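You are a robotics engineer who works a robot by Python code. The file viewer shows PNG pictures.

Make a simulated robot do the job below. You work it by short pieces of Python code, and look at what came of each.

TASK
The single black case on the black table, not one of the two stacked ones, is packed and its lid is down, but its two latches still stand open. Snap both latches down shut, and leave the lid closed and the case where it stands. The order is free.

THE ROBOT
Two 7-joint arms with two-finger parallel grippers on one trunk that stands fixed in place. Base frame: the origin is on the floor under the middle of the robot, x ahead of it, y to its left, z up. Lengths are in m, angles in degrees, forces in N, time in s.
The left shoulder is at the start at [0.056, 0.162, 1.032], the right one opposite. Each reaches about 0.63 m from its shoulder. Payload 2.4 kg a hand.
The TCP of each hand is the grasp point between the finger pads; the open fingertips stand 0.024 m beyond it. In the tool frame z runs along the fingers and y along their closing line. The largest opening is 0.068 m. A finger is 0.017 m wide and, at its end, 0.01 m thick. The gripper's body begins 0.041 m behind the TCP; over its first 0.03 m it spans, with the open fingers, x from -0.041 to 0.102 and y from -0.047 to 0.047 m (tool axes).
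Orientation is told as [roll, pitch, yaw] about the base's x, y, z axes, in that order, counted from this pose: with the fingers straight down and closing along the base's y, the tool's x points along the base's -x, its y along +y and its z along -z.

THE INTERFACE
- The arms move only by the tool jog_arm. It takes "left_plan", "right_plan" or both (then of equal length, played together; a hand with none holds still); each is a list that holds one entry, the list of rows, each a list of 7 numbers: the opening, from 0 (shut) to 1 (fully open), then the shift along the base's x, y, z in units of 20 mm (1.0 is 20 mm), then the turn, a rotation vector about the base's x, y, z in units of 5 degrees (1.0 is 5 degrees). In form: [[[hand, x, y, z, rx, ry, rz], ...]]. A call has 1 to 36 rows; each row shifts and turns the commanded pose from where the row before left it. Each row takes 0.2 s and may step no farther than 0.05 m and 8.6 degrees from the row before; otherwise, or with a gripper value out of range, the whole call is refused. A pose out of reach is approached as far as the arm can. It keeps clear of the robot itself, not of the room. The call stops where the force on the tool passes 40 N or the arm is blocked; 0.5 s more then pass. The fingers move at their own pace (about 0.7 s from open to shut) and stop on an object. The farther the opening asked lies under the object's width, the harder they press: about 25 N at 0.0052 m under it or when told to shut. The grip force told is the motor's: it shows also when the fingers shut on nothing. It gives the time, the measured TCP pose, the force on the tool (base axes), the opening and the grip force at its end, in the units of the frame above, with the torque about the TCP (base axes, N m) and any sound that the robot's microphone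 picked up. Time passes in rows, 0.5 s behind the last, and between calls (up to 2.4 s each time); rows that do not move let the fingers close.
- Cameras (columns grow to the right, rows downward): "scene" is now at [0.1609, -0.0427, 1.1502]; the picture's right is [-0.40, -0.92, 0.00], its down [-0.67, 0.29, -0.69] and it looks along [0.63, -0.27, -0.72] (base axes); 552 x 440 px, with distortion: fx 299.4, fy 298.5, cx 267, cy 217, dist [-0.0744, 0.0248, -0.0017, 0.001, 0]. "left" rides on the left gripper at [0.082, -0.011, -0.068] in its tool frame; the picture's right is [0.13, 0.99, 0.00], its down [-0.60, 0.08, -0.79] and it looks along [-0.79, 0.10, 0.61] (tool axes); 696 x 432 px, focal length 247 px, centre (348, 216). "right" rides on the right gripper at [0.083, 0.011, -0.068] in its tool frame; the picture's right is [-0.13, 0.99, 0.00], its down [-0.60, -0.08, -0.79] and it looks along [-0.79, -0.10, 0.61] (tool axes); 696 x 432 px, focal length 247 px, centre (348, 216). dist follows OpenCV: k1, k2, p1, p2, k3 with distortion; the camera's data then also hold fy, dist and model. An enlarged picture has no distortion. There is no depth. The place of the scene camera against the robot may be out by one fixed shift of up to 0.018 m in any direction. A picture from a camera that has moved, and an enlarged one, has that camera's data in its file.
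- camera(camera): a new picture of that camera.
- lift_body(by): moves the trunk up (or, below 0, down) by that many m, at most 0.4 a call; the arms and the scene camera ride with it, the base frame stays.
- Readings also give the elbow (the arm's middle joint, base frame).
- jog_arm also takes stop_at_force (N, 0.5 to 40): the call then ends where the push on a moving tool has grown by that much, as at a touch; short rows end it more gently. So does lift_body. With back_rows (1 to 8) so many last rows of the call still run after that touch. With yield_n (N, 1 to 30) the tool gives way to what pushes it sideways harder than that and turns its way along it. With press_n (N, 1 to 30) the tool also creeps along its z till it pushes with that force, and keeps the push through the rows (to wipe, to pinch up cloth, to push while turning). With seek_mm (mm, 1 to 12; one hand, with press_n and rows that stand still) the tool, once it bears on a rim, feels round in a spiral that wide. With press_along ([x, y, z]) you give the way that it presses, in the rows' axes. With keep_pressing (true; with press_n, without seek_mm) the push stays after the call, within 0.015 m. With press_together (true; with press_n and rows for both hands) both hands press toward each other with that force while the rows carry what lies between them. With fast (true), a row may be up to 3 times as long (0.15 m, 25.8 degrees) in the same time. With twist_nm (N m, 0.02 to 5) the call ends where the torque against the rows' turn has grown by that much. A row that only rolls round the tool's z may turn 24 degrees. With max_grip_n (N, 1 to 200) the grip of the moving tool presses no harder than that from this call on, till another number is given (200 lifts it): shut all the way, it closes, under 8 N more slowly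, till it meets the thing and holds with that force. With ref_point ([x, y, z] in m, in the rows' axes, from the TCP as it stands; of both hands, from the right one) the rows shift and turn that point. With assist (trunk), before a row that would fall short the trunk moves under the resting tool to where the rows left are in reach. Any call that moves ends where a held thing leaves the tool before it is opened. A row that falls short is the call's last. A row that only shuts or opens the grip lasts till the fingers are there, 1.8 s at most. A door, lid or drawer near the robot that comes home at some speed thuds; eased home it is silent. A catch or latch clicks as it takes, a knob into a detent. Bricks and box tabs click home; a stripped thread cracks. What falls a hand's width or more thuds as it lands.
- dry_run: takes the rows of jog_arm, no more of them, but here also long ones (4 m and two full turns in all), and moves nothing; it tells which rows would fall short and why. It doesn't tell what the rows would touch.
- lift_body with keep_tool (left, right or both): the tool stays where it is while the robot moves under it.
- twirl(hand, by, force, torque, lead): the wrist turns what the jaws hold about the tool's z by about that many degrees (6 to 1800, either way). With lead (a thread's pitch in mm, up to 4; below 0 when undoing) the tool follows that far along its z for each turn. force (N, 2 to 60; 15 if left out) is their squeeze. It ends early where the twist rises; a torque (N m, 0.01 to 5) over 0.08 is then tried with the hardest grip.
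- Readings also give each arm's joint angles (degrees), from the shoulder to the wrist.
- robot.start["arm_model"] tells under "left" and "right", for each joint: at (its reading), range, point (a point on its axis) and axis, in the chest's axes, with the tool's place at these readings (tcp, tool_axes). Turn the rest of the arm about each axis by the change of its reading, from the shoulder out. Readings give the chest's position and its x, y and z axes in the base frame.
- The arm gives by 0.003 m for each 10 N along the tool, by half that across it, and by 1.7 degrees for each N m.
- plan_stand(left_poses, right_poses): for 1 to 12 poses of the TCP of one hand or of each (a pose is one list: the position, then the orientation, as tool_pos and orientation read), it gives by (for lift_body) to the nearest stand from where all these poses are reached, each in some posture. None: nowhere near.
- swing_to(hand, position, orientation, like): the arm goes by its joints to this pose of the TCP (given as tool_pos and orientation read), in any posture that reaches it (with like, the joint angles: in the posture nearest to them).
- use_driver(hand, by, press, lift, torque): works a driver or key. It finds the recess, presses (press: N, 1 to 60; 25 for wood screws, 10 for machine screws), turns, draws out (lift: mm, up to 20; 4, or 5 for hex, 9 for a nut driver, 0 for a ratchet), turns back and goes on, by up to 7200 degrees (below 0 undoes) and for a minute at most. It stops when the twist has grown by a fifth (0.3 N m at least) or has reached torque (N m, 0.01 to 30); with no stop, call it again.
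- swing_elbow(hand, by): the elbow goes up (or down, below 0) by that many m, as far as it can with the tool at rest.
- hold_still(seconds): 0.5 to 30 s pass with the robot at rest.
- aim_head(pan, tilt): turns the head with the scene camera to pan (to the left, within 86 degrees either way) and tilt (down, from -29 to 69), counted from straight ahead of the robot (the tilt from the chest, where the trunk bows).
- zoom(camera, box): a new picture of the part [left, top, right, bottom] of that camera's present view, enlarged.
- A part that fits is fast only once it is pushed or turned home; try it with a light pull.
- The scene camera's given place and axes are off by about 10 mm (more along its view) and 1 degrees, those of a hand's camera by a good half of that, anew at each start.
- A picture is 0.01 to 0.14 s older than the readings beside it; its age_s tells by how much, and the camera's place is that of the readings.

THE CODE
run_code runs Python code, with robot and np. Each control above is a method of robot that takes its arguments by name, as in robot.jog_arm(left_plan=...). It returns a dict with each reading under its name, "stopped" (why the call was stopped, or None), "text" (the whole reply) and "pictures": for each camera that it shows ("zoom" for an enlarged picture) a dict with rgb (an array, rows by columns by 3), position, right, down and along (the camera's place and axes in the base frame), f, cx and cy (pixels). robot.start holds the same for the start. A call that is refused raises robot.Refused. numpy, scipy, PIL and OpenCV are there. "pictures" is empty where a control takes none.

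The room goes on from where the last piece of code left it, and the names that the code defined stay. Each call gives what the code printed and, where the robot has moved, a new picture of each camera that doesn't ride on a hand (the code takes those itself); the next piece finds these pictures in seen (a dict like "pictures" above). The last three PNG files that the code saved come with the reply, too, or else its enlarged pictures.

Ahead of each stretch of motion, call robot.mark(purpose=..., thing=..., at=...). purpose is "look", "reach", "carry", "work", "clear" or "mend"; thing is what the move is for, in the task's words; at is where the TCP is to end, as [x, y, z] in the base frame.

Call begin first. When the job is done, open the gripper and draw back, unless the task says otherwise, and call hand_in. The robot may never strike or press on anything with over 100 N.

Request:
begin()

```text
The code runs in /workdir/runs/start0.
time_s: 0.0
left_tool_pos: [0.3659, 0.0402, 1.0772]
left_orientation: [0.2, 0.2, 0.2]
left_contact_force: [-0.9, 0.2, -0.2]
left_wrist_torque: [0.0, 0.0, 0.02]
left_finger_gap: 0.0682
left_grasp_force: 0.1
left_joint angles: [125.0, 18.4, -76.2, 78.5, 112.2, -115.2, 68.4]
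left_elbow: [0.2661, 0.2141, 1.1413]
right_tool_pos: [0.3704, -0.2857, 1.0944]
right_orientation: [0.0, 0.1, 0.0]
right_contact_force: [-0.2, -0.4, 0.0]
right_wrist_torque: [0.01, -0.02, -0.02]
right_finger_gap: 0.068
right_grasp_force: 0.0
right_joint angles: [149.0, 50.2, -113.3, 71.8, -65.4, 115.5, -159.4]
right_elbow: [0.1734, -0.3259, 1.1593]
trunk travel left (down, up): [-0.248, 0.602]
chest position: [0.0426, -0.0014, 1.0356]
chest axes: [[0.9881, 0.0006, -0.1538], [-0.0004, 1.0, 0.0014], [0.1538, -0.0013, 0.9881]]
head pan, tilt: [-23.5, 46.1]
at 0 s; pictures: scene
```

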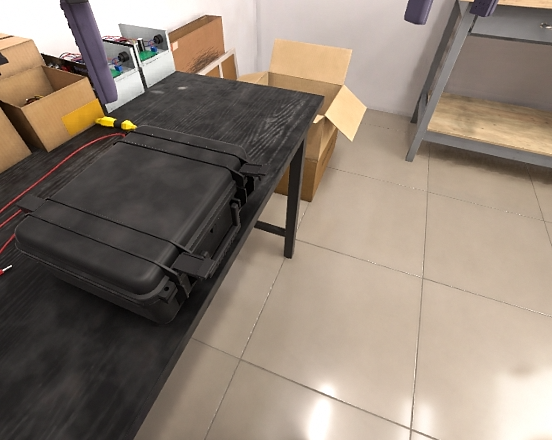

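```python
print(robot.start.keys())
print(robot.start['arm_model'])
s=robot.start['pictures']['scene']
print({k:v for k,v in s.items() if k!='rgb'})
from PIL import Image
z=robot.zoom(camera='scene',box=[0,100,300,340]); print(z['text'])
z1=robot.zoom(camera='scene',box=[150,225,250,305])
z2=robot.zoom(camera='scene',box=[200,140,300,220])
```

```text
dict_keys(['stopped', 'text', 'time_s', 'left_tool_pos', 'left_orientation', 'left_contact_force', 'left_wrist_torque', 'left_finger_gap', 'left_grasp_force', 'left_joint angles', 'left_elbow', 'right_tool_pos', 'right_orientation', 'right_contact_force', 'right_wrist_torque', 'right_finger_gap', 'right_grasp_force', 'right_joint angles', 'right_elbow', 'trunk travel left (down, up)', 'chest position', 'chest axes', 'head pan, tilt', 'pictures', 'arm_model'])
{'left': {'at': [124.99, 18.36, -76.23, 78.49, 112.19, -115.19, 68.36], 'range': [[-66.0, 170.0], [-23.0, 147.0], [-147.0, 147.0], [2.0, 144.0], [-164.0, 164.0], [-115.0, 115.0], [-172.0, 172.0]], 'point': [[0.0144, 0.1026, -0.0004], [0.0144, 0.1637, -0.0005], [0.07, 0.1863, 0.0388], [0.2026, 0.215, 0.1403], [0.2406, 0.1686, 0.186], [0.2803, 0.0425, 0.2572], [0.289, 0.0424, 0.2028]], 'axis': [[-0.0002, -1.0, 0.0014], [-0.5779, 0.0013, 0.8161], [-0.7747, -0.3155, -0.548], [0.6224, -0.2271, -0.7491], [-0.2643, 0.8398, -0.4742], [-0.9172, -0.3709, -0.1456], [-0.1573, 0.0014, 0.9876]], 'slides': [False, False, False, False, False, False, False], 'tcp': [0.3064, 0.0423, 0.0932], 'tool_axes': [[-0.9875, -0.0022, -0.1573], [-0.002, 1.0, -0.0017], [0.1573, -0.0014, -0.9876]]}, 'right': {'at': [149.03, 50.19, -113.25, 71.78, -65.38, 115.46, -159.37], 'range': [[-66.0, 170.0], [-23.0, 147.0], [-147.0, 147.0], [2.0, 144.0], [-164.0, 164.0], [-115.0, 115.0], [-172.0, 172.0]], 'point':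 [[0.0144, -0.0996, -0.0001], [0.0143, -0.1608, -0.0001], [0.0378, -0.2159, 0.0395], [0.1107, -0.329, 0.1426], [0.1673, -0.3303, 0.1923], [0.2823, -0.2824, 0.276], [0.291, -0.2825, 0.2217]], 'axis': [[-0.0002, -1.0, 0.0014], [0.8602, -0.0009, -0.5099], [0.3263, -0.7675, 0.5518], [-0.6357, 0.2539, 0.729], [0.7665, 0.3192, 0.5573], [-0.3478, 0.9358, -0.0576], [0.158, -0.0021, -0.9874]], 'slides': [False, False, False, False, False, False, False], 'tcp': [0.3086, -0.2827, 0.1121], 'tool_axes': [[-0.9874, -0.0001, -0.158], [0.0002, 1.0, -0.0021], [0.158, -0.0021, -0.9874]]}}
{'position': array([ 0.1609, -0.0427,  1.1502]), 'right': array([-3.978e-01, -9.175e-01,  9.000e-04]), 'down': array([-0.6653,  0.2878, -0.6888]), 'along': array([ 0.6317, -0.2746, -0.7249]), 'f': 299.4, 'cx': 267.0, 'cy': 217.0, 'fy': 298.5, 'dist': array([-0.0744,  0.0248, -0.0017,  0.001 ,  0.    ]), 'model': 'radial', 'age_s': 0.04}
1.74 times; it has an f, cx and cy of its own
at 0 s; pictures: 002_zoom.png, 003_zoom.png, 004_zoom.png
```

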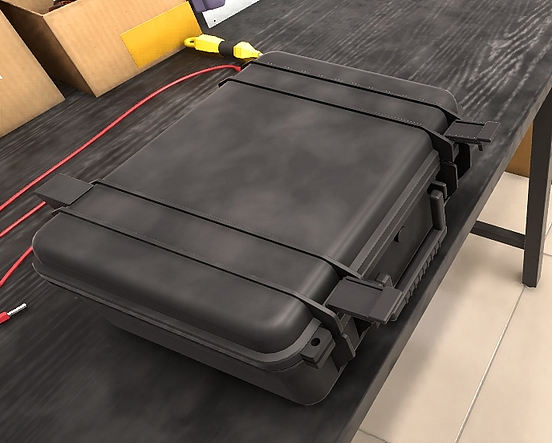

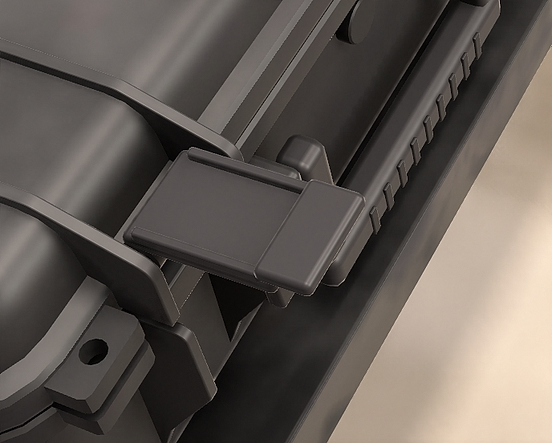

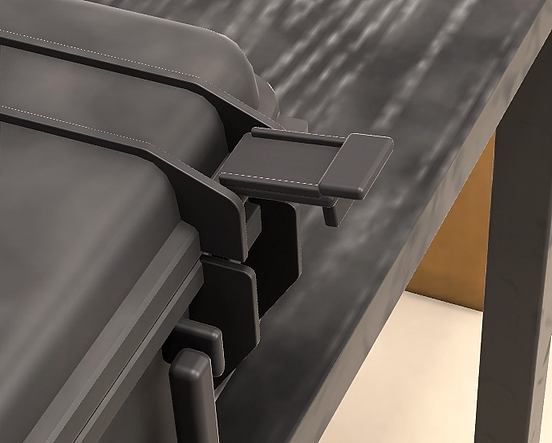

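```python
L0=robot.camera(camera='left')['pictures']['left']
R0=robot.camera(camera='right')['pictures']['right']
for p in (L0,R0): print({k:v for k,v in p.items() if k!='rgb'})
Image.fromarray(L0['rgb']).resize((1392,864),Image.LANCZOS).save('L0.png')
Image.fromarray(R0['rgb']).resize((1392,864),Image.LANCZOS).save('R0.png')
```

```text
{'position': array([0.2835, 0.028 , 1.1459]), 'right': array([-0.1311,  0.9914,  0.0015]), 'down': array([0.6047, 0.0787, 0.7926]), 'along': array([ 0.7855,  0.1047, -0.6098]), 'f': 247.2, 'cx': 348.0, 'cy': 216.0, 'age_s': 0.055}
{'position': array([ 0.2879, -0.2756,  1.1631]), 'right': array([0.1271, 0.9919, 0.001 ]), 'down': array([ 0.6042, -0.0782,  0.793 ]), 'along': array([ 0.7867, -0.1002, -0.6092]), 'f': 247.2, 'cx': 348.0, 'cy': 216.0, 'age_s': 0.052}
at 0 s; pictures: L0.png, R0.png
```

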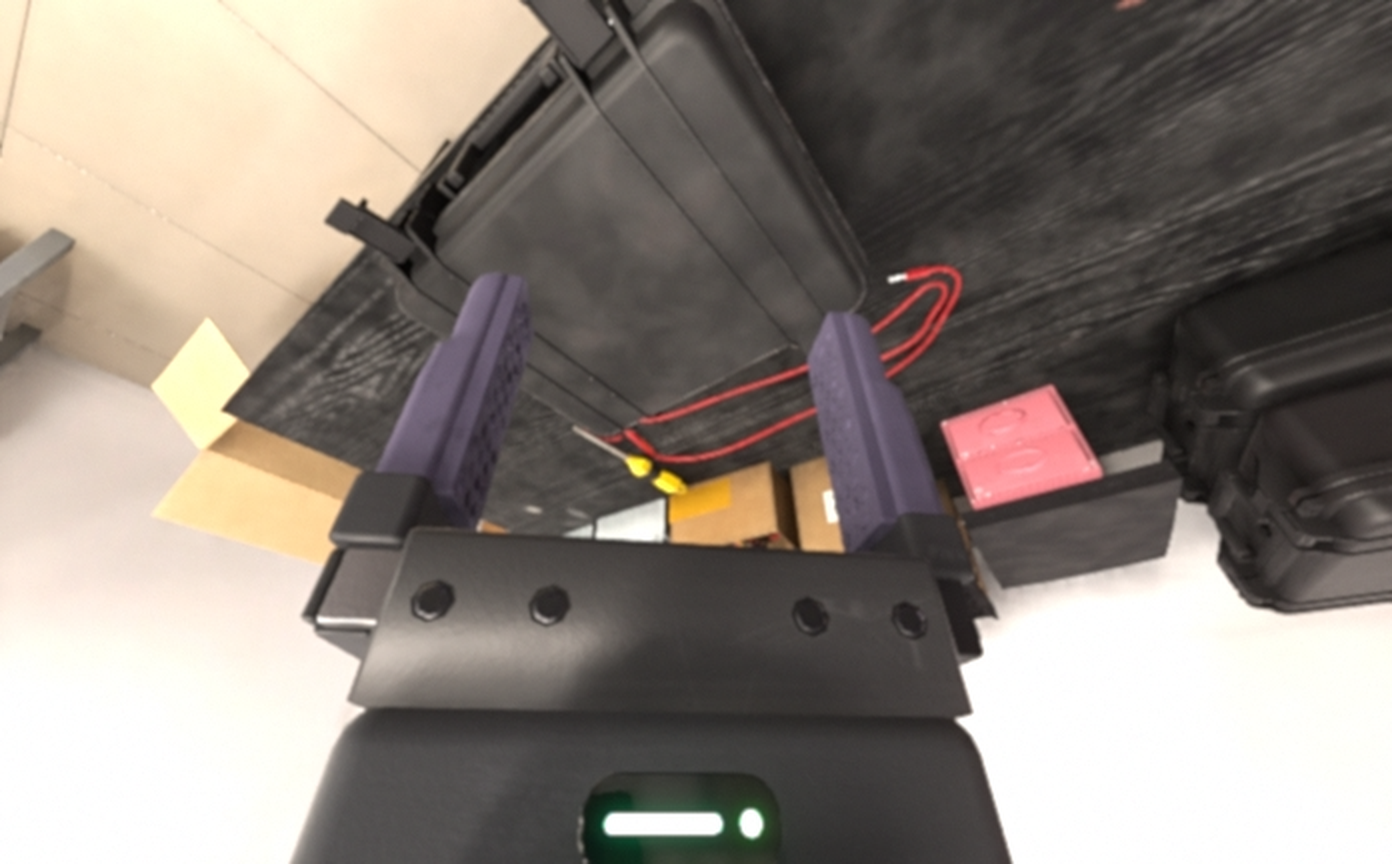

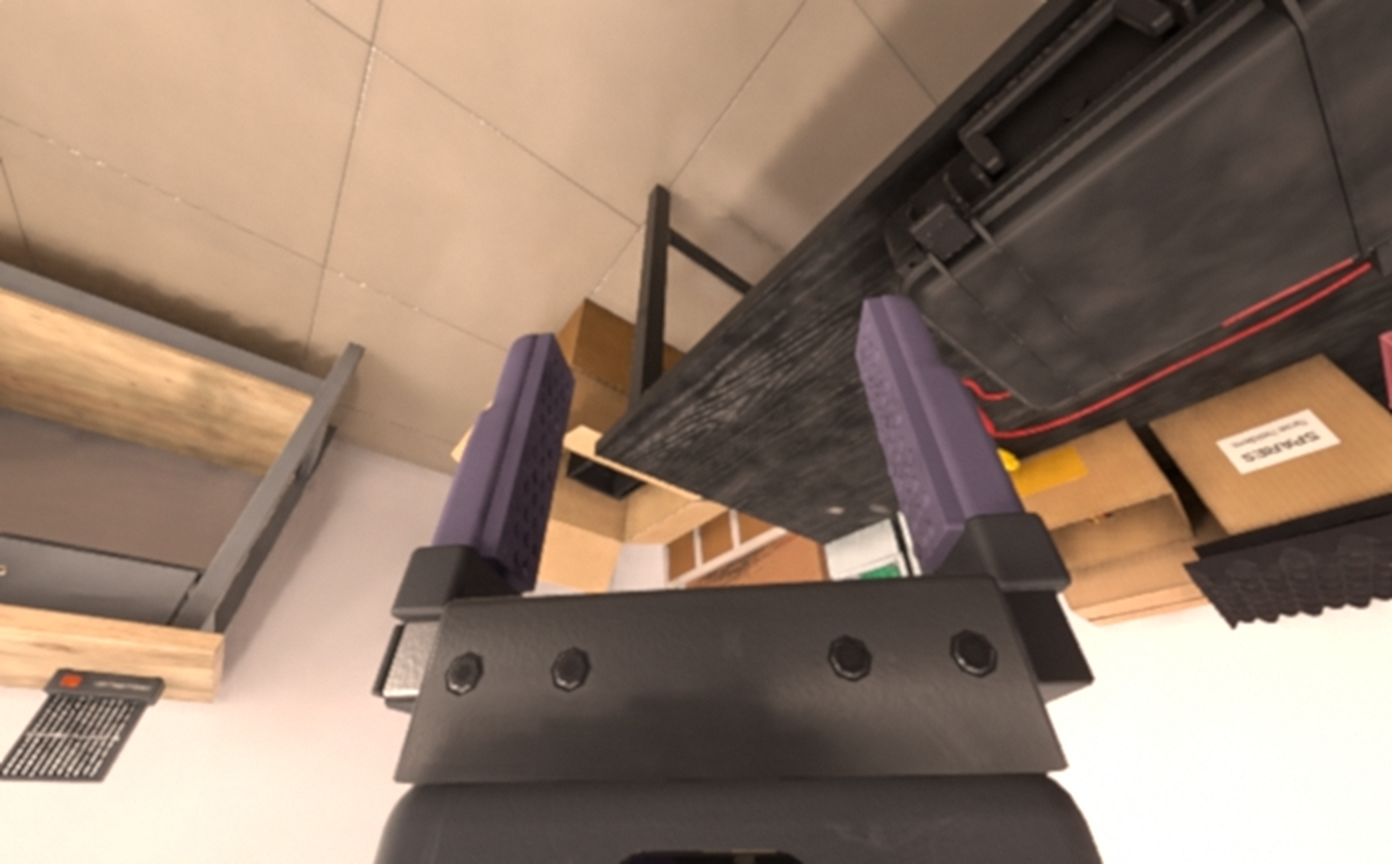

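```python
Z0=z['pictures']['zoom'];Z1=z1['pictures']['zoom'];Z2=z2['pictures']['zoom']
def zoom(cam,box):
    return robot.zoom(camera=cam,box=box)['pictures']['zoom']
def save(p,name,g=0.6,sc=2):
    a=(255*(p['rgb']/255.)**g).astype(np.uint8)
    im=Image.fromarray(a); im=im.resize((int(im.width*sc),int(im.height*sc)),Image.LANCZOS); im.save(name)
LZ2=zoom('left',[150,70,266,142]); save(LZ2,'LZ2.png')
LZ1=zoom('left',[240,0,356,72]); save(LZ1,'LZ1.png')
RZ2=zoom('right',[410,60,546,144]); save(RZ2,'RZ2.png')
for p in (Z0,Z1,Z2,LZ1,LZ2,RZ2): print({k:v for k,v in p.items() if k!='rgb'},p['rgb'].shape)
```

```text
{'position': array([ 0.1609, -0.0427,  1.1502]), 'right': array([-3.978e-01, -9.175e-01,  9.000e-04]), 'down': array([-0.6653,  0.2878, -0.6888]), 'along': array([ 0.6317, -0.2746, -0.7249]), 'f': 521.6, 'cx': 493.2, 'cy': 214.4, 'age_s': 0.04} (443, 552, 3)
{'position': array([ 0.1609, -0.0427,  1.1502]), 'right': array([-3.978e-01, -9.175e-01,  9.000e-04]), 'down': array([-0.6653,  0.2878, -0.6888]), 'along': array([ 0.6317, -0.2746, -0.7249]), 'f': 1615.6, 'cx': 643.8, 'cy': -43.3, 'age_s': 0.04} (443, 552, 3)
{'position': array([ 0.1609, -0.0427,  1.1502]), 'right': array([-3.978e-01, -9.175e-01,  9.000e-04]), 'down': array([-0.6653,  0.2878, -0.6888]), 'along': array([ 0.6317, -0.2746, -0.7249]), 'f': 1640.2, 'cx': 370.3, 'cy': 425.9, 'age_s': 0.04} (443, 552, 3)
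{'position': array([0.2835, 0.028 , 1.1459]), 'right': array([-0.1311,  0.9914,  0.0015]), 'down': array([0.6047, 0.0787, 0.7926]), 'along': array([ 0.7855,  0.1047, -0.6098]), 'f': 1483.0, 'cx': 648.0, 'cy': 1296.0, 'age_s': 0.055} (432, 696, 3)
{'position': array([0.2835, 0.028 , 1.1459]), 'right': array([-0.1311,  0.9914,  0.0015]), 'down': array([0.6047, 0.0787, 0.7926]), 'along': array([ 0.7855,  0.1047, -0.6098]), 'f': 1483.0, 'cx': 1188.0, 'cy': 876.0, 'age_s': 0.055} (432, 696, 3)
{'position': array([ 0.2879, -0.2756,  1.1631]), 'right': array([0.1271, 0.9919, 0.001 ]), 'down': array([ 0.6042, -0.0782,  0.793 ]), 'along': array([ 0.7867, -0.1002, -0.6092]), 'f': 1264.9, 'cx': -317.3, 'cy': 799.4, 'age_s': 0.052} (432, 696, 3)
at 0 s; pictures: LZ2.png, LZ1.png, RZ2.png
```

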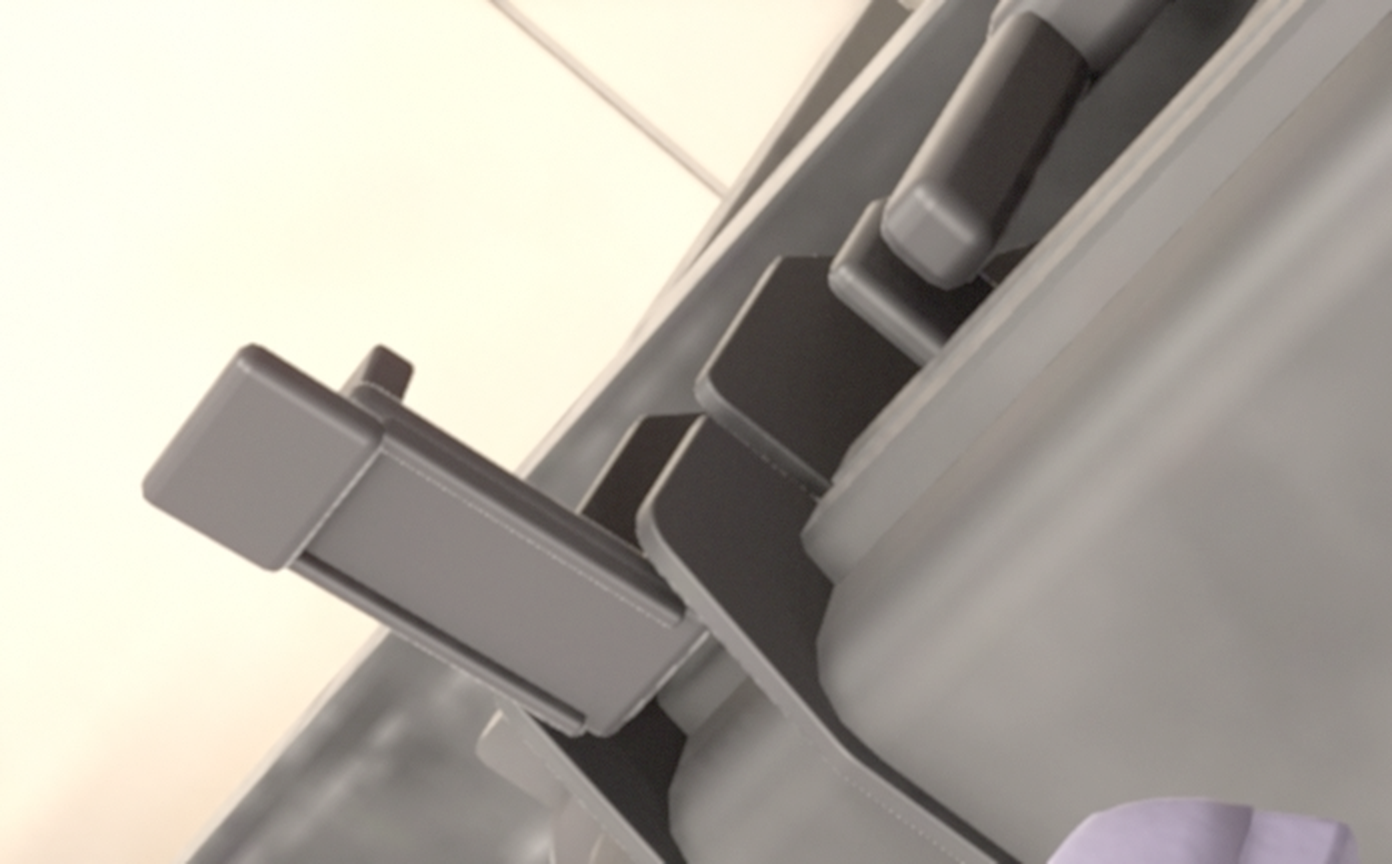

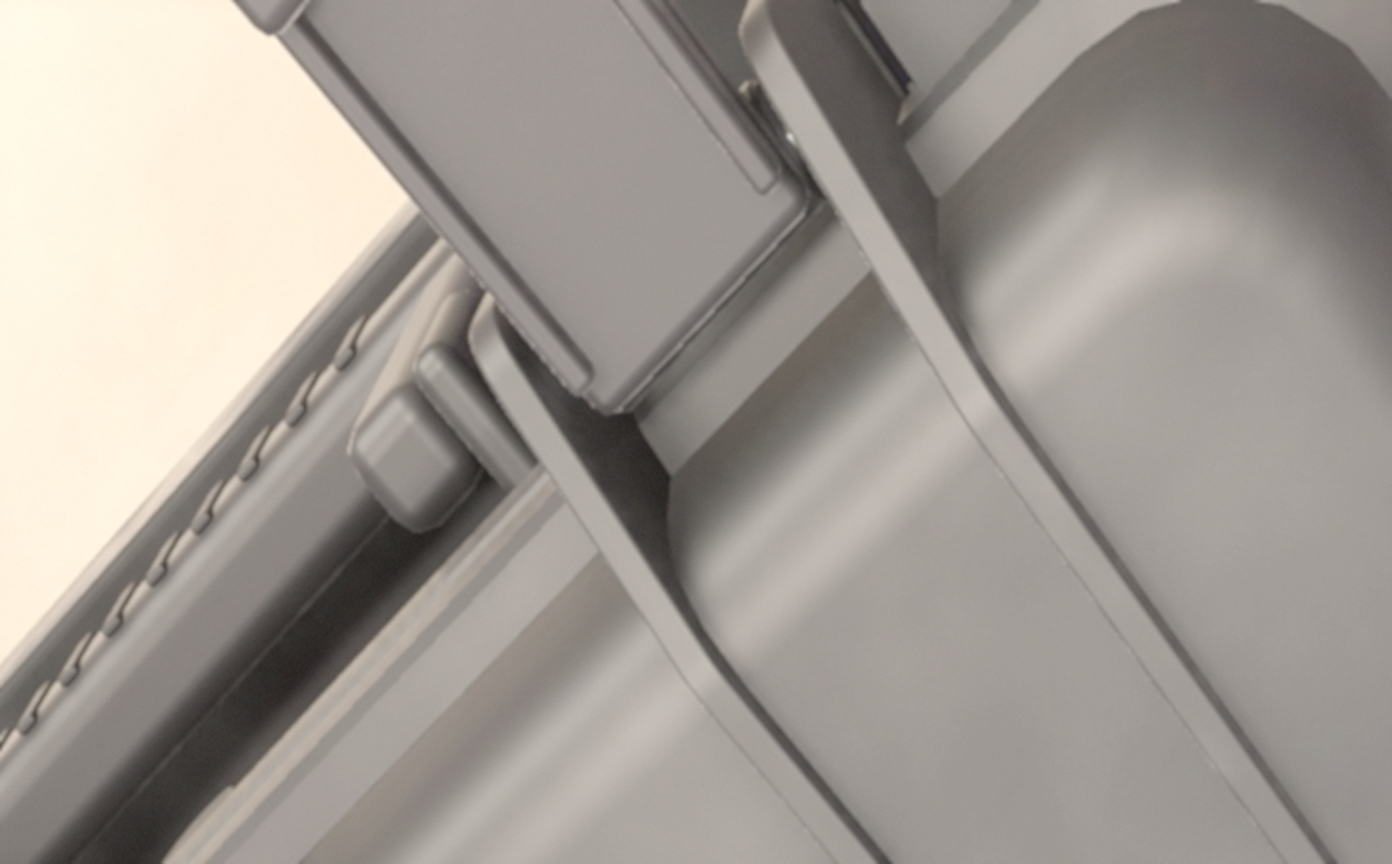

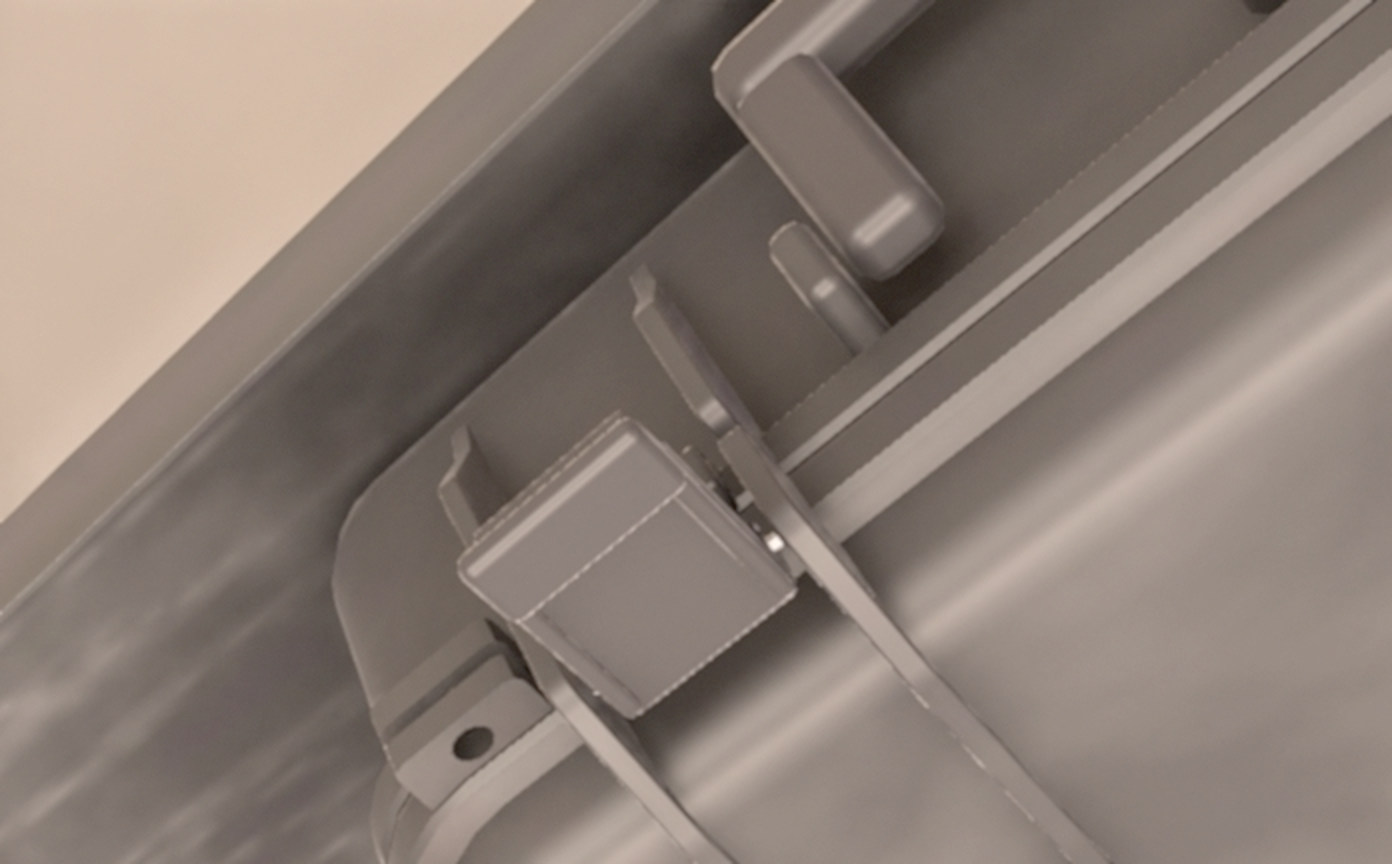

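```python
save(Z1,'Z1.png');save(Z2,'Z2.png');save(Z0,'Z0.png')
```

```text
at 0 s; pictures: Z1.png, Z2.png, Z0.png
```

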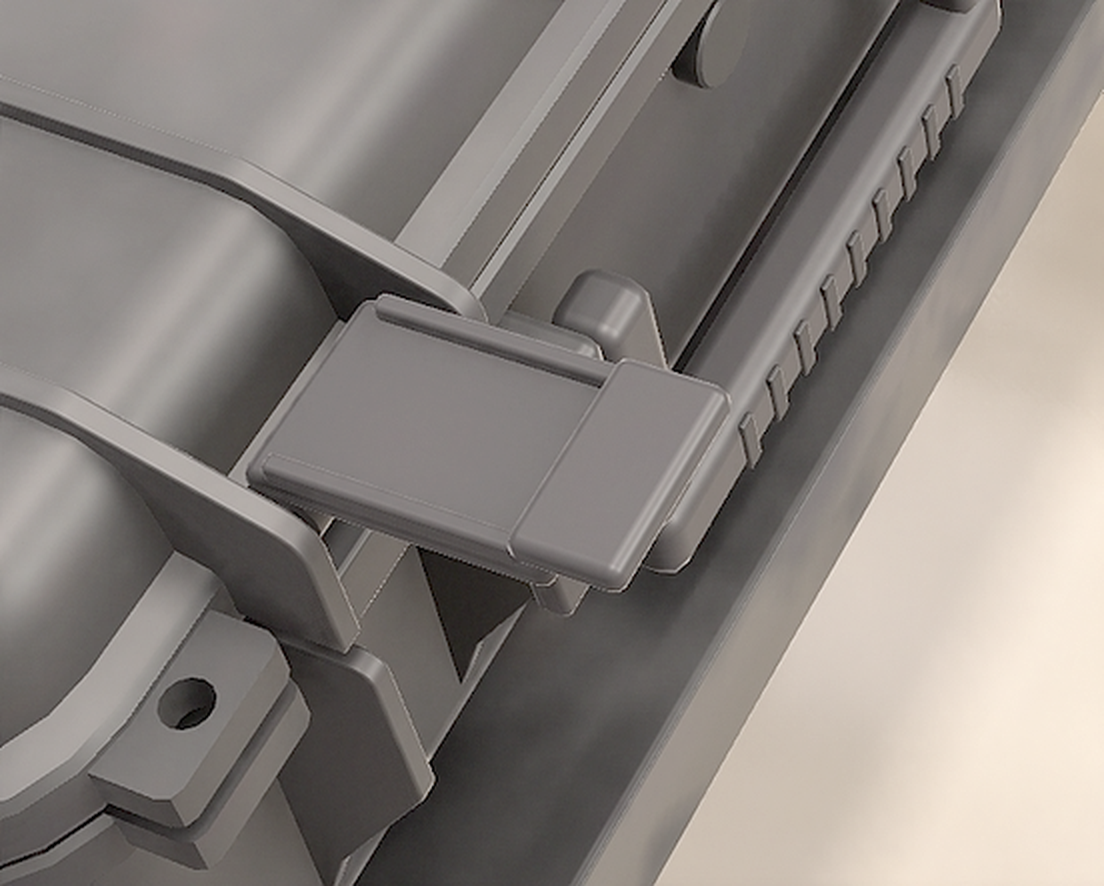

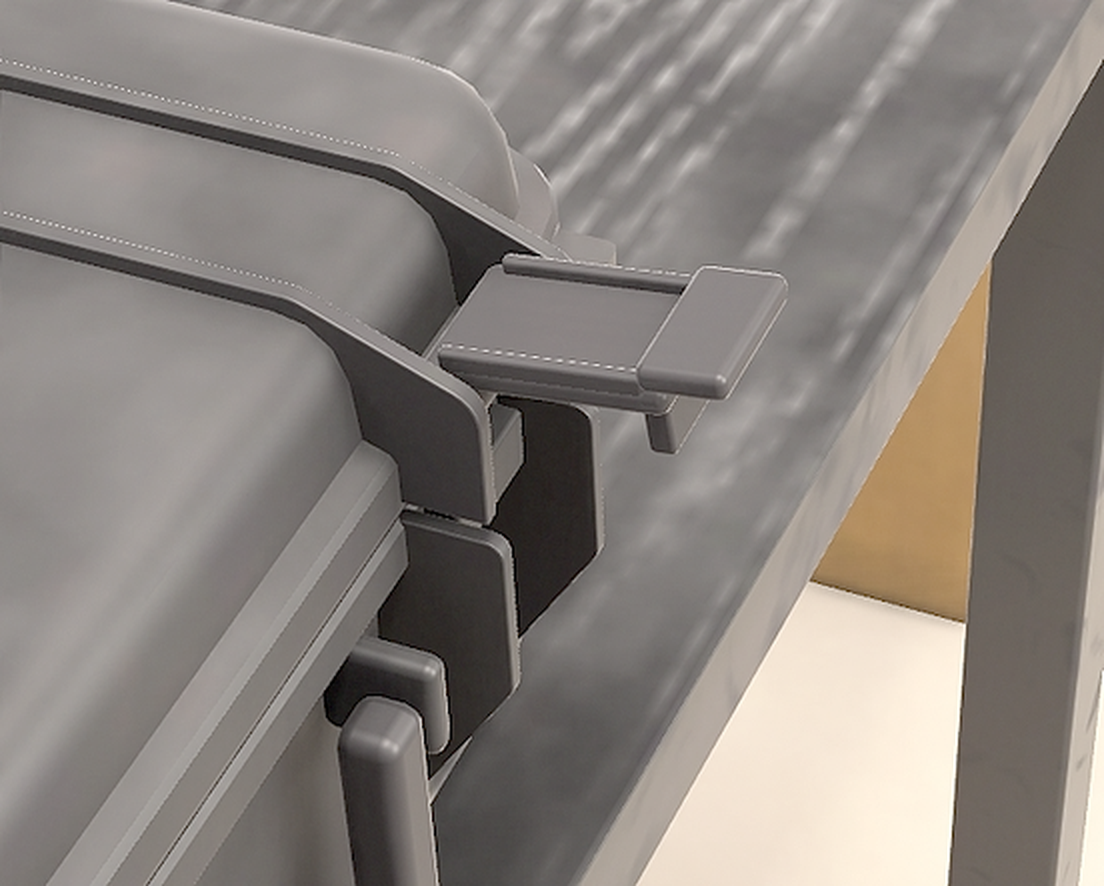

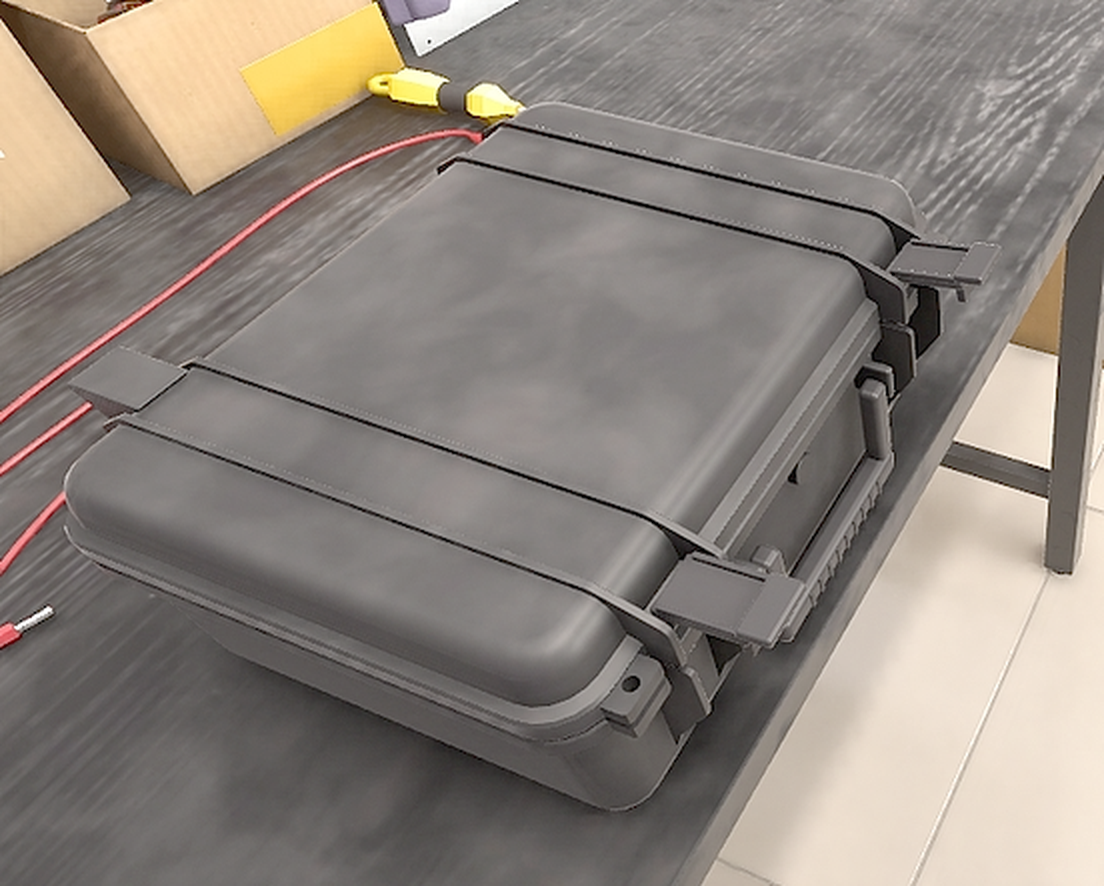

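```python
from scipy.optimize import least_squares
from scipy.spatial.transform import Rotation as Rot
np.set_printoptions(precision=4,suppress=True,linewidth=150)
def proj(p,X,d=None):
    Rm=np.array([p['right'],p['down'],p['along']]);c=np.array(p['position'])
    v=(np.asarray(X)-c)@Rm.T
    if d is not None: v=Rot.from_rotvec(d[3:]).apply(v-d[:3])
    return np.stack([p['cx']+p['f']*v[...,0]/v[...,2],p['cy']+p['f']*v[...,1]/v[...,2]],-1)
def ray(p,uv,d=None):
    Rm=np.array([p['right'],p['down'],p['along']]);c=np.array(p['position'])
    v=np.array([(uv[0]-p['cx'])/p['f'],(uv[1]-p['cy'])/p['f'],1])
    if d is not None:
        v=Rot.from_rotvec(d[3:]).inv().apply(v); c=c+d[:3]@Rm
    v=v@Rm
    return c,v/np.linalg.norm(v)
def tri(obs):
    A=np.zeros((3,3));b=np.zeros(3)
    for c,v in obs:
        M=np.eye(3)-np.outer(v,v);A+=M;b+=M@c
    return np.linalg.solve(A,b)
P={'Z0':(Z0,0),'Z1':(Z1,0),'Z2':(Z2,0),'LZ1':(LZ1,1),'LZ2':(LZ2,1),'RZ2':(RZ2,2),'L0':(L0,1),'R0':(R0,2)}
pts={
'2tipN':{'Z2':(722,382),'LZ2':(247,358),'RZ2':(628,430)},
'2tipF':{'Z2':(783,279),'LZ2':(148,488),'RZ2':(466,572)},
'2padN':{'Z2':(638,368),'LZ2':(380,442),'RZ2':(684,486)},
'2padF':{'Z2':(698,268),'LZ2':(280,570),'RZ2':(520,620)},
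'2railN':{'Z2':(443,346),'LZ2':(675,625)},
'2railF':{'Z2':(507,256),'LZ2':(578,733),'RZ2':(636,712)},
'2kinkN':{'Z2':(300,290),'LZ2':(840,760),'RZ2':(918,685)},
'2post':{'Z2':(380,720),'LZ2':(930,232),'RZ2':(897,235)},
'2bribN':{'Z2':(503,540),'LZ2':(706,390),'RZ2':(712,412)},
'2bribNlow':{'Z2':(516,685),'LZ2':(778,259),'RZ2':(645,312)},
'2bribFlow':{'Z2':(601,550),'LZ2':(642,418),'RZ2':(448,488)},
'1railF':{'Z1':(383,300),'LZ1':(578,385)},
'1railN':{'Z1':(268,462),'LZ1':(765,185)},
'1padF':{'Z1':(622,362),'LZ1':(275,30)},
'1kinkF':{'Z1':(235,165),'LZ1':(705,685)},
'1kinkN':{'Z1':(60,398),'LZ1':(985,415)},
'1post':{'Z1':(600,295),'LZ1':(405,455),'R0':(1158,20)},
'wiretip':{'Z0':(50,611),'L0':(890,279)},
'backkink1F':{'Z0':(200,360),'L0':(790,345),'R0':(1358,252)},
}
def bundle(pts):
    names=list(pts)
    X0=np.array([tri([ray(P[k][0],np.array(uv)/2) for k,uv in pts[n].items()]) for n in names])
    def res(x):
        D=x[:18].reshape(3,6);X=x[18:].reshape(-1,3);r=[]
        for n,Xi in zip(names,X):
            for k,uv in pts[n].items():
                p,ci=P[k]
                r+=list((proj(p,Xi,D[ci])-np.array(uv)/2)/(2.0 if p['f']>800 else 1.5))
        for ci,(sp,sa) in enumerate([(0.009,0.012),(0.004,0.007),(0.004,0.007)]):
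            r+=list(D[ci,:3]/sp)+list(D[ci,3:]/sa)
        return np.array(r)
    s=least_squares(res,np.r_[np.zeros(18),X0.ravel()],loss='soft_l1')
    D=s.x[:18].reshape(3,6);X=dict(zip(names,s.x[18:].reshape(-1,3)))
    print(D,s.cost)
    for n,x0 in zip(names,X0): print(n,x0,X[n],[np.round(proj(P[k][0],X[n],D[P[k][1]])-np.array(uv)/2,1).tolist() for k,uv in pts[n].items()])
    return D,X
D,X=bundle(pts)
```

```text
[[-0.0121  0.0165  0.0014  0.0078  0.0036  0.0061]
 [-0.0017  0.0018 -0.001   0.011   0.0012  0.0075]
 [-0.0002 -0.0005  0.0002 -0.0073  0.0015 -0.0044]] 10.16372958278852
2tipN [ 0.4467 -0.1554  0.892 ] [ 0.4511 -0.1511  0.8807] [[-0.1, -0.4], [0.2, -1.2], [0.1, 1.1]]
2tipF [ 0.461  -0.1698  0.8928] [ 0.4661 -0.166   0.8812] [[0.3, 1.1], [-0.2, 0.5], [0.3, 0.3]]
2padN [ 0.4542 -0.1472  0.8914] [ 0.4589 -0.1428  0.8799] [[-0.8, -0.8], [-0.0, 0.0], [-0.5, -0.9]]
2padF [ 0.4689 -0.1617  0.8916] [ 0.4742 -0.1577  0.8801] [[0.8, 0.2], [0.3, -0.0], [0.3, 0.4]]
2railN [ 0.4692 -0.1264  0.8912] [ 0.4793 -0.1241  0.8742] [[0.3, -0.4], [0.3, -0.3]]
2railF [ 0.4872 -0.1425  0.8868] [ 0.4932 -0.1379  0.8749] [[-0.2, -0.4], [0.1, -1.5], [0.0, 1.3]]
2kinkN [ 0.4823 -0.1134  0.8936] [ 0.488  -0.1081  0.8818] [[-1.1, -0.7], [-0.3, 0.5], [-0.7, -2.0]]
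2post [ 0.4511 -0.1097  0.8485] [ 0.4555 -0.1044  0.8356] [[0.5, 0.3], [0.1, 0.5], [0.2, -0.3]]
2bribN [ 0.4638 -0.1316  0.8608] [ 0.4688 -0.1268  0.8481] [[-0.9, 1.0], [-0.8, 0.0], [0.1, 0.5]]
2bribNlow [ 0.4632 -0.132   0.8357] [ 0.4681 -0.1273  0.8223] [[0.1, -0.1], [0.1, 0.4], [-0.1, -0.6]]
2bribFlow [ 0.4838 -0.1524  0.8359] [ 0.4896 -0.1483  0.8222] [[0.0, 0.2], [-0.2, 1.2], [-0.1, -1.4]]
1railF [ 0.3665 -0.0255  0.8916] [ 0.3733 -0.02    0.8687] [[0.8, -0.7], [0.8, -0.3]]
1railN [ 0.3529 -0.0116  0.8914] [ 0.3588 -0.0053  0.868 ] [[1.0, -0.9], [1.1, -0.3]]
1padF [ 0.349  -0.0447  0.8923] [ 0.3535 -0.04    0.8721] [[-0.4, 0.5], [-0.4, 0.2]]
1kinkF [ 0.3818 -0.0159  0.9   ] [ 0.3907 -0.0097  0.8756] [[0.4, -0.4], [0.4, -0.1]]
1kinkN [0.3618 0.0043 0.8996] [0.3694 0.0119 0.8739] [[-0.9, 0.7], [-1.0, 0.2]]
1post [ 0.3903 -0.049   0.8449] [ 0.3923 -0.0419  0.8334] [[-0.4, 1.6], [-1.0, 0.4], [0.8, 1.7]]
wiretip [0.4827 0.1884 0.8373] [0.5359 0.2401 0.7621] [[0.3, -0.1], [1.0, 0.0]]
backkink1F [0.5148 0.113  0.8917] [0.5246 0.1276 0.8757] [[0.0, 0.1], [-0.0, -1.1], [0.2, 1.1]]
at 0 s; pictures: none, as the robot has not moved
```

```python
def bundle2(pts,extra=None):
    names=list(pts)
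    X0=np.array([tri([ray(P[k][0],np.array(uv)/2) for k,uv in pts[n].items()]) for n in names])
    def res(x):
        D=x[:18].reshape(3,6);yaw=x[18];X=dict(zip(names,x[19:].reshape(-1,3)));r=[]
        u=np.array([np.cos(yaw),np.sin(yaw),0]);n_=np.array([np.sin(yaw),-np.cos(yaw),0]);zz=np.array([0,0,1.])
        for n,Xi in X.items():
            for k,uv in pts[n].items():
                p,ci=P[k]
                r+=list((proj(p,Xi,D[ci])-np.array(uv)/2)/(1.5 if p['f']>800 else 1.2))
        for ci,(sp,sa) in enumerate([(0.009,0.012),(0.004,0.007),(0.004,0.007)]):
            r+=list(D[ci,:3]/sp)+list(D[ci,3:]/sa)
        def eq(a,b,ax,s=0.0005): r.append((X[a]-X[b])@ax/s)
        for a,b in [('2tipN','2tipF'),('2padN','2padF'),('2railN','2railF'),('1railN','1railF'),('1railN','2railF'),('1kinkN','1kinkF'),('1kinkF','2kinkN'),('1post','2post'),('2bribNlow','2bribFlow')]:
            eq(a,b,zz);eq(a,b,n_)
        eq('backkink1F','1kinkF',zz,0.001);eq('backkink1F','1kinkF',u,0.001)
        eq('2bribN','2bribNlow',u);eq('2kinkN','2bribN',u)
        return np.array(r)
    s=least_squares(res,np.r_[np.zeros(18),-0.785,X0.ravel()],loss='soft_l1')
    D=s.x[:18].reshape(3,6);yaw=s.x[18];X=dict(zip(names,s.x[19:].reshape(-1,3)))
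    u=np.array([np.cos(yaw),np.sin(yaw),0]);n_=np.array([np.sin(yaw),-np.cos(yaw),0])
    C=np.linalg.inv(s.jac.T@s.jac);sd=np.sqrt(np.diag(C))
    print(D,s.cost,np.degrees(yaw),np.degrees(sd[18]),sd[19:22])
    for n in names: print(n,X[n],'u,n',np.array([X[n]@u,X[n]@n_]),[np.round(proj(P[k][0],X[n],D[P[k][1]])-np.array(uv)/2,1).tolist() for k,uv in pts[n].items()])
    return D,X,u,n_
D,X,U,N=bundle2(pts)
```

```text
[[-0.016   0.0104  0.0018  0.0243 -0.0006 -0.0012]
 [-0.002   0.0012 -0.0001  0.0106 -0.0016  0.0048]
 [-0.0001 -0.0003 -0.0007 -0.0116 -0.0021 -0.0095]] 20.721252128229192 -44.63182909189438 0.37456285740497725 [0.0055 0.0034 0.0068]
2tipN [ 0.45   -0.1488  0.8812] u,n [ 0.4248 -0.2103] [[0.4, 0.1], [0.1, -0.8], [0.4, 1.5]]
2tipF [ 0.4651 -0.1637  0.8813] u,n [ 0.446  -0.2102] [[0.4, 1.2], [-0.1, 0.6], [0.2, 0.2]]
2padN [ 0.4577 -0.1405  0.8804] u,n [ 0.4244 -0.2216] [[-0.5, -0.1], [0.0, 0.4], [-0.4, -0.8]]
2padF [ 0.473  -0.1554  0.8803] u,n [ 0.4458 -0.2217] [[0.8, 0.0], [0.1, 0.2], [0.4, -0.0]]
2railN [ 0.4776 -0.1218  0.8752] u,n [ 0.4254 -0.2489] [[-0.1, -0.3], [0.0, -0.2]]
2railF [ 0.4917 -0.1358  0.8752] u,n [ 0.4453 -0.2489] [[-0.4, -0.5], [-0.3, -1.7], [-0.4, 0.2]]
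2kinkN [ 0.4864 -0.1059  0.8825] u,n [ 0.4206 -0.2664] [[-1.8, 0.3], [0.2, 0.8], [-0.6, -3.3]]
2post [ 0.4539 -0.102   0.8372] u,n [ 0.3947 -0.2462] [[1.0, 0.3], [0.0, 0.3], [0.7, 0.3]]
2bribN [ 0.4675 -0.1244  0.8489] u,n [ 0.4201 -0.2399] [[-0.7, 0.9], [-0.6, -0.0], [-0.2, 0.8]]
2bribNlow [ 0.4668 -0.1249  0.823 ] u,n [ 0.4199 -0.2391] [[0.2, -0.4], [0.8, -0.2], [-0.8, -0.0]]
2bribFlow [ 0.488  -0.1458  0.8228] u,n [ 0.4497 -0.2391] [[-0.4, -1.3], [-0.2, 0.2], [-0.1, -1.5]]
1railF [ 0.3711 -0.0178  0.8751] u,n [ 0.2766 -0.248 ] [[0.6, -0.7], [0.8, -0.1]]
1railN [ 0.3567 -0.0034  0.8751] u,n [ 0.2562 -0.2482] [[0.9, -1.3], [1.6, -0.2]]
1padF [ 0.3518 -0.0374  0.8782] u,n [ 0.2767 -0.2205] [[-0.4, 0.5], [-0.4, 0.2]]
1kinkF [ 0.3879 -0.0079  0.8822] u,n [ 0.2816 -0.2669] [[-0.1, -0.1], [-0.4, -0.2]]
1kinkN [0.3666 0.0132 0.882 ] u,n [ 0.2516 -0.267 ] [[-1.6, -0.1], [-1.2, -0.3]]
1post [ 0.3906 -0.0396  0.8373] u,n [ 0.3058 -0.2462] [[1.0, 2.5], [-0.1, 0.7], [1.9, 2.2]]
wiretip [0.5285 0.2349 0.7728] u,n [ 0.2111 -0.5385] [[0.2, -0.1], [0.8, 0.0]]
backkink1F [0.5196 0.125  0.8818] u,n [ 0.2819 -0.454 ] [[-0.1, -0.0], [-0.8, -0.6], [1.0, 0.6]]
at 0 s; pictures: none, as the robot has not moved
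```

```python
ZZ=np.array([0,0,1.])
def W(u,n,z): return u*U+n*N+z*ZZ
def C(p): p=np.asarray(p); return np.array([p@U,p@N,p[2]])
REF=np.diag([-1.,1,-1])
def Rof(o): return Rot.from_euler('xyz',o,degrees=True)
st=robot.start
def pose(h,r=None):
    r=r or st
    return np.array(r[h+'_tool_pos']),Rof(r[h+'_orientation'])
def rows_from(ps,Rs,gs):
    rows=[]
    for i in range(1,len(ps)):
        rows.append([float(gs[i])]+list((ps[i]-ps[i-1])/0.02)+list(np.degrees((Rs[i]*Rs[i-1].inv()).as_rotvec())/5))
    return [[float(v) for v in r] for r in rows]
def path(p0,R0_,p1,R1,n,g0=0,g1=0,via=None):
    t=np.linspace(0,1,n+1);s=0.5*t+0.5*(3*t**2-2*t**3)
    if via is None: via=(p0+p1)/2
    ps=[(1-a)**2*p0+2*a*(1-a)*via+a*a*p1 for a in s]
    rv=(R1*R0_.inv()).as_rotvec()
    Rs=[Rot.from_rotvec(rv*a)*R0_ for a in s]
    return rows_from(ps,Rs,[g1]*(n+1))
yawR=np.degrees(np.arctan2(-N[1],-N[0]));print(yawR)
for tilt in (35,45,55):
    oR=[0,-tilt,yawR]
    RR=Rof(oR);dz=RR.apply([0,0,-1])
    tips=[W(0.2665,-0.205,0.925),W(0.2665,-0.218,0.885),W(0.2665,-0.215,0.84),W(0.2665,-0.238,0.833),W(0.2665,-0.2,0.85),W(0.4352,-0.205,0.91),W(0.4352,-0.215,0.84),W(0.4352,-0.238,0.833)]
    tc=[t-0.024*dz for t in tips]
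    p0,R0_=pose('right')
    rows=rows_from([p0]+tc,[R0_]+[RR]*len(tc),[0]*(len(tc)+1))
    pl,Rl=pose('left');oL=[0,0,-45];pL=W(0.35,-0.33,0.905)
    rowsL=rows_from([pl]+[pL]*len(tc),[Rl]+[Rof(oL)]*len(tc),[0]*(len(tc)+1))
    print(tilt,robot.dry_run(left_plan=[rowsL],right_plan=[rows])['text'])
    print(robot.plan_stand(left_poses=[list(pL)+oL],right_poses=[list(t)+oR for t in tc])['text'])
# table edge and case foot
for uv in [(580,886),(1092,0)]:
    c,v=ray(Z1,np.array(uv)/2,D[0]);print(C(c+v*(0.77-c[2])/v[2]))
for uv in [(72,385),(118,347),(186,372),(138,410)]:
    c,v=ray(Z0,np.array(uv)/2,D[0]);print(C(c+v*(0.878-c[2])/v[2]))
```

```text
45.368170908105625
35 right hand would fall short: row 6, 7, 8 (row 6: joint 7 at its end (1 is at the shoulder); short by 0.045 m and 0.0 degrees; another posture of the arm reaches the last pose; with assist the robot looks for a place from which the rows are in reach)
by: None
45 right hand would fall short: row 1, 5, 6, 7, 8 (row 1: joint 4 at its end (1 is at the shoulder); short by 0.019 m and 4.0 degrees; another posture of the arm reaches the last pose; with assist the robot looks for a place from which the rows are in reach)
by: None
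55 right hand would fall short: row 1, 2, 3, 4, 5, 6, 7, 8 (row 1: joint 4 at its end (1 is at the shoulder); short by 0.057 m and 15.0 degrees; another posture of the arm reaches the last pose; with assist the robot looks for a place from which the rows are in reach)
by: None
[ 0.2664 -0.2392  0.77  ]
[ 0.4196 -0.2376  0.77  ]
[ 0.2582 -0.4909  0.878 ]
[ 0.2784 -0.4929  0.878 ]
[ 0.2777 -0.4587  0.878 ]
[ 0.2577 -0.4585  0.878 ]
at 0 s; pictures: scene
```

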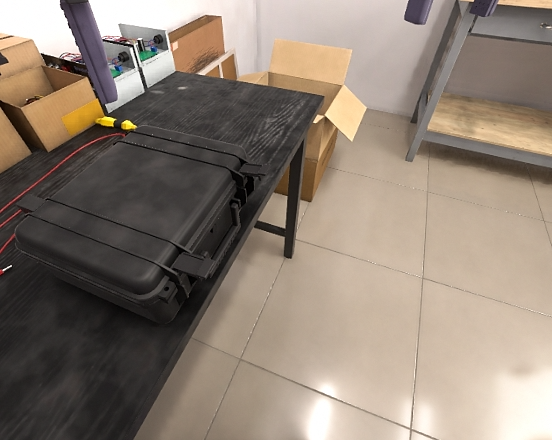

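```python
yawU=np.degrees(np.arctan2(U[1],U[0]))
def Rtool(tilt,yaw): return Rot.from_rotvec(U*np.radians(tilt))*Rot.from_euler('z',yaw,degrees=True)
for yaw in (yawU,0,yawU-90):
  for tilt in (25,35,45):
    RR=Rtool(tilt,yaw);dz=RR.apply([0,0,-1]);oR=list(RR.as_euler('xyz',degrees=True))
    tc=[t-0.024*dz for t in tips]
    p0,R0_=pose('right')
    rows=rows_from([p0]+tc,[R0_]+[RR]*len(tc),[0]*(len(tc)+1))
    print(round(yaw),tilt,C(dz),robot.dry_run(left_plan=[rowsL],right_plan=[rows])['text'])
    print('   ',robot.plan_stand(right_poses=[list(t)+oR for t in tc])['text'])
print(robot.plan_stand(left_poses=[list(pL)+oL])['text'])
```

```text
-45 25 [ 0.     -0.4226 -0.9063] every row is in reach
    by: 0.0
-45 35 [-0.     -0.5736 -0.8192] every row is in reach
    by: 0.0
-45 45 [ 0.     -0.7071 -0.7071] right hand would fall short: row 1, 5 (row 1: joint 4 at its end (1 is at the shoulder); short by 0.012 m and 3.0 degrees; another posture of the arm reaches the last pose; with assist the robot looks for a place from which the rows are in reach)
    by: 0.1
0 25 [-0.     -0.4226 -0.9063] every row is in reach
    by: 0.0
0 35 [-0.     -0.5736 -0.8192] every row is in reach
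    by: 0.0
0 45 [ 0.     -0.7071 -0.7071] right hand would fall short: row 1, 5 (row 1: joint 4 at its end (1 is at the shoulder); short by 0.018 m and 3.0 degrees; another posture of the arm reaches the last pose; with assist the robot looks for a place from which the rows are in reach)
    by: -0.2
-135 25 [ 0.     -0.4226 -0.9063] every row is in reach
    by: 0.0
-135 35 [ 0.     -0.5736 -0.8192] every row is in reach
    by: 0.0
-135 45 [ 0.     -0.7071 -0.7071] right hand would fall short: row 1, 5 (row 1: joint 4 at its end (1 is at the shoulder); short by 0.006 m and 3.0 degrees; another posture of the arm reaches the last pose; with assist the robot looks for a place from which the rows are in reach)
    by: -0.2
by: None
at 0 s; pictures: scene
```

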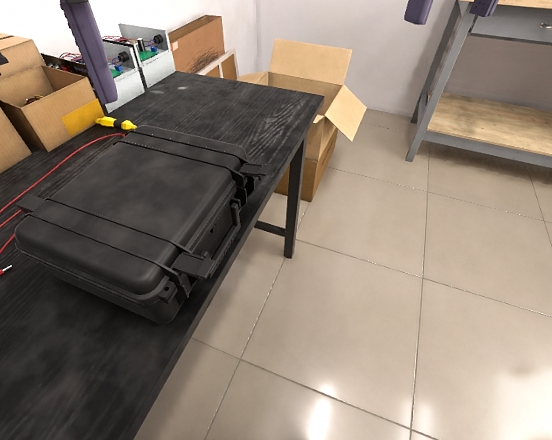

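```python
RR=Rtool(35,yawU);dzR=RR.apply([0,0,-1])
RL=Rof([0,-12,yawU]);dzL=RL.apply([0,0,-1])
pR=W(0.2665,-0.212,0.915)-0.024*dzR
pL=W(0.35,-0.335,0.902)-0.024*dzL
rR=path(*pose('right'),pR,RR,13);rL=path(*pose('left'),pL,RL,13)
t=robot.dry_run(left_plan=[rL+[[0,0,0,-2,0,0,0]]],right_plan=[rR+[[0,0,0,0,0,0,0]]])['text'];print(t,C(dzL))
def show(r):
    global st
    st=r
    print(r['text'])
    for h in('left','right'):
        p,R_=pose(h,r);print(h,'tip(u,n,z)',C(p+0.024*R_.apply([0,0,-1])),'F',C(r[h+'_contact_force']))
if 'every row' in t:
    robot.mark(purpose='reach',thing='near latch of the single black case, other hand to its lid',at=[float(v) for v in pR])
    show(robot.jog_arm(left_plan=[rL],right_plan=[rR]))
    R1=robot.camera(camera='right')['pictures']['right'];save(R1,'R1.png')
    L1=robot.camera(camera='left')['pictures']['left'];save(L1,'L1.png')
```

```text
every row is in reach [ 0.2079 -0.     -0.9781]
time_s: 4.0
left_tool_pos: [0.4807, -0.003, 0.9255]
left_orientation: [-0.1, -12.3, -44.4]
left_contact_force: [-0.1, 0.1, 0.2]
left_wrist_torque: [0.0, 0.01, -0.01]
left_finger_gap: 0.0
left_grasp_force: 20.0
left_joint angles: [106.3, 10.9, -88.4, 63.1, 93.6, -83.7, 8.2]
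left_elbow: [0.2935, 0.1848, 1.0656]
right_tool_pos: [0.3274, -0.0468, 0.9363]
right_orientation: [34.8, 0.1, -44.7]
right_contact_force: [-0.8, 0.0, 0.5]
right_wrist_torque: [0.02, -0.04, -0.01]
right_finger_gap: 0.0
right_grasp_force: 20.0
right_joint angles: [137.5, 46.6, -119.1, 139.7, -101.2, 46.7, -36.3]
right_elbow: [0.2014, -0.3207, 1.1361]
left joints allow a turn about the tool's z of: [170.0, -160.0]
right joints allow a turn about the tool's z of: [210.0, -140.0]
trunk travel left (down, up): [-0.248, 0.602]
chest position: [0.0432, -0.0005, 1.0338]
chest axes: [[0.988, 0.0001, -0.1544], [0.0, 1.0, 0.0008], [0.1544, -0.0008, 0.988]]
head pan, tilt: [-23.5, 46.1]
left tip(u,n,z) [ 0.3493 -0.3356  0.9021] F [-0.1414 -0.0009  0.2   ]
right tip(u,n,z) [ 0.2659 -0.2104  0.9166] F [-0.5693  0.562   0.5   ]
at 4 s; pictures: scene, R1.png, L1.png
```

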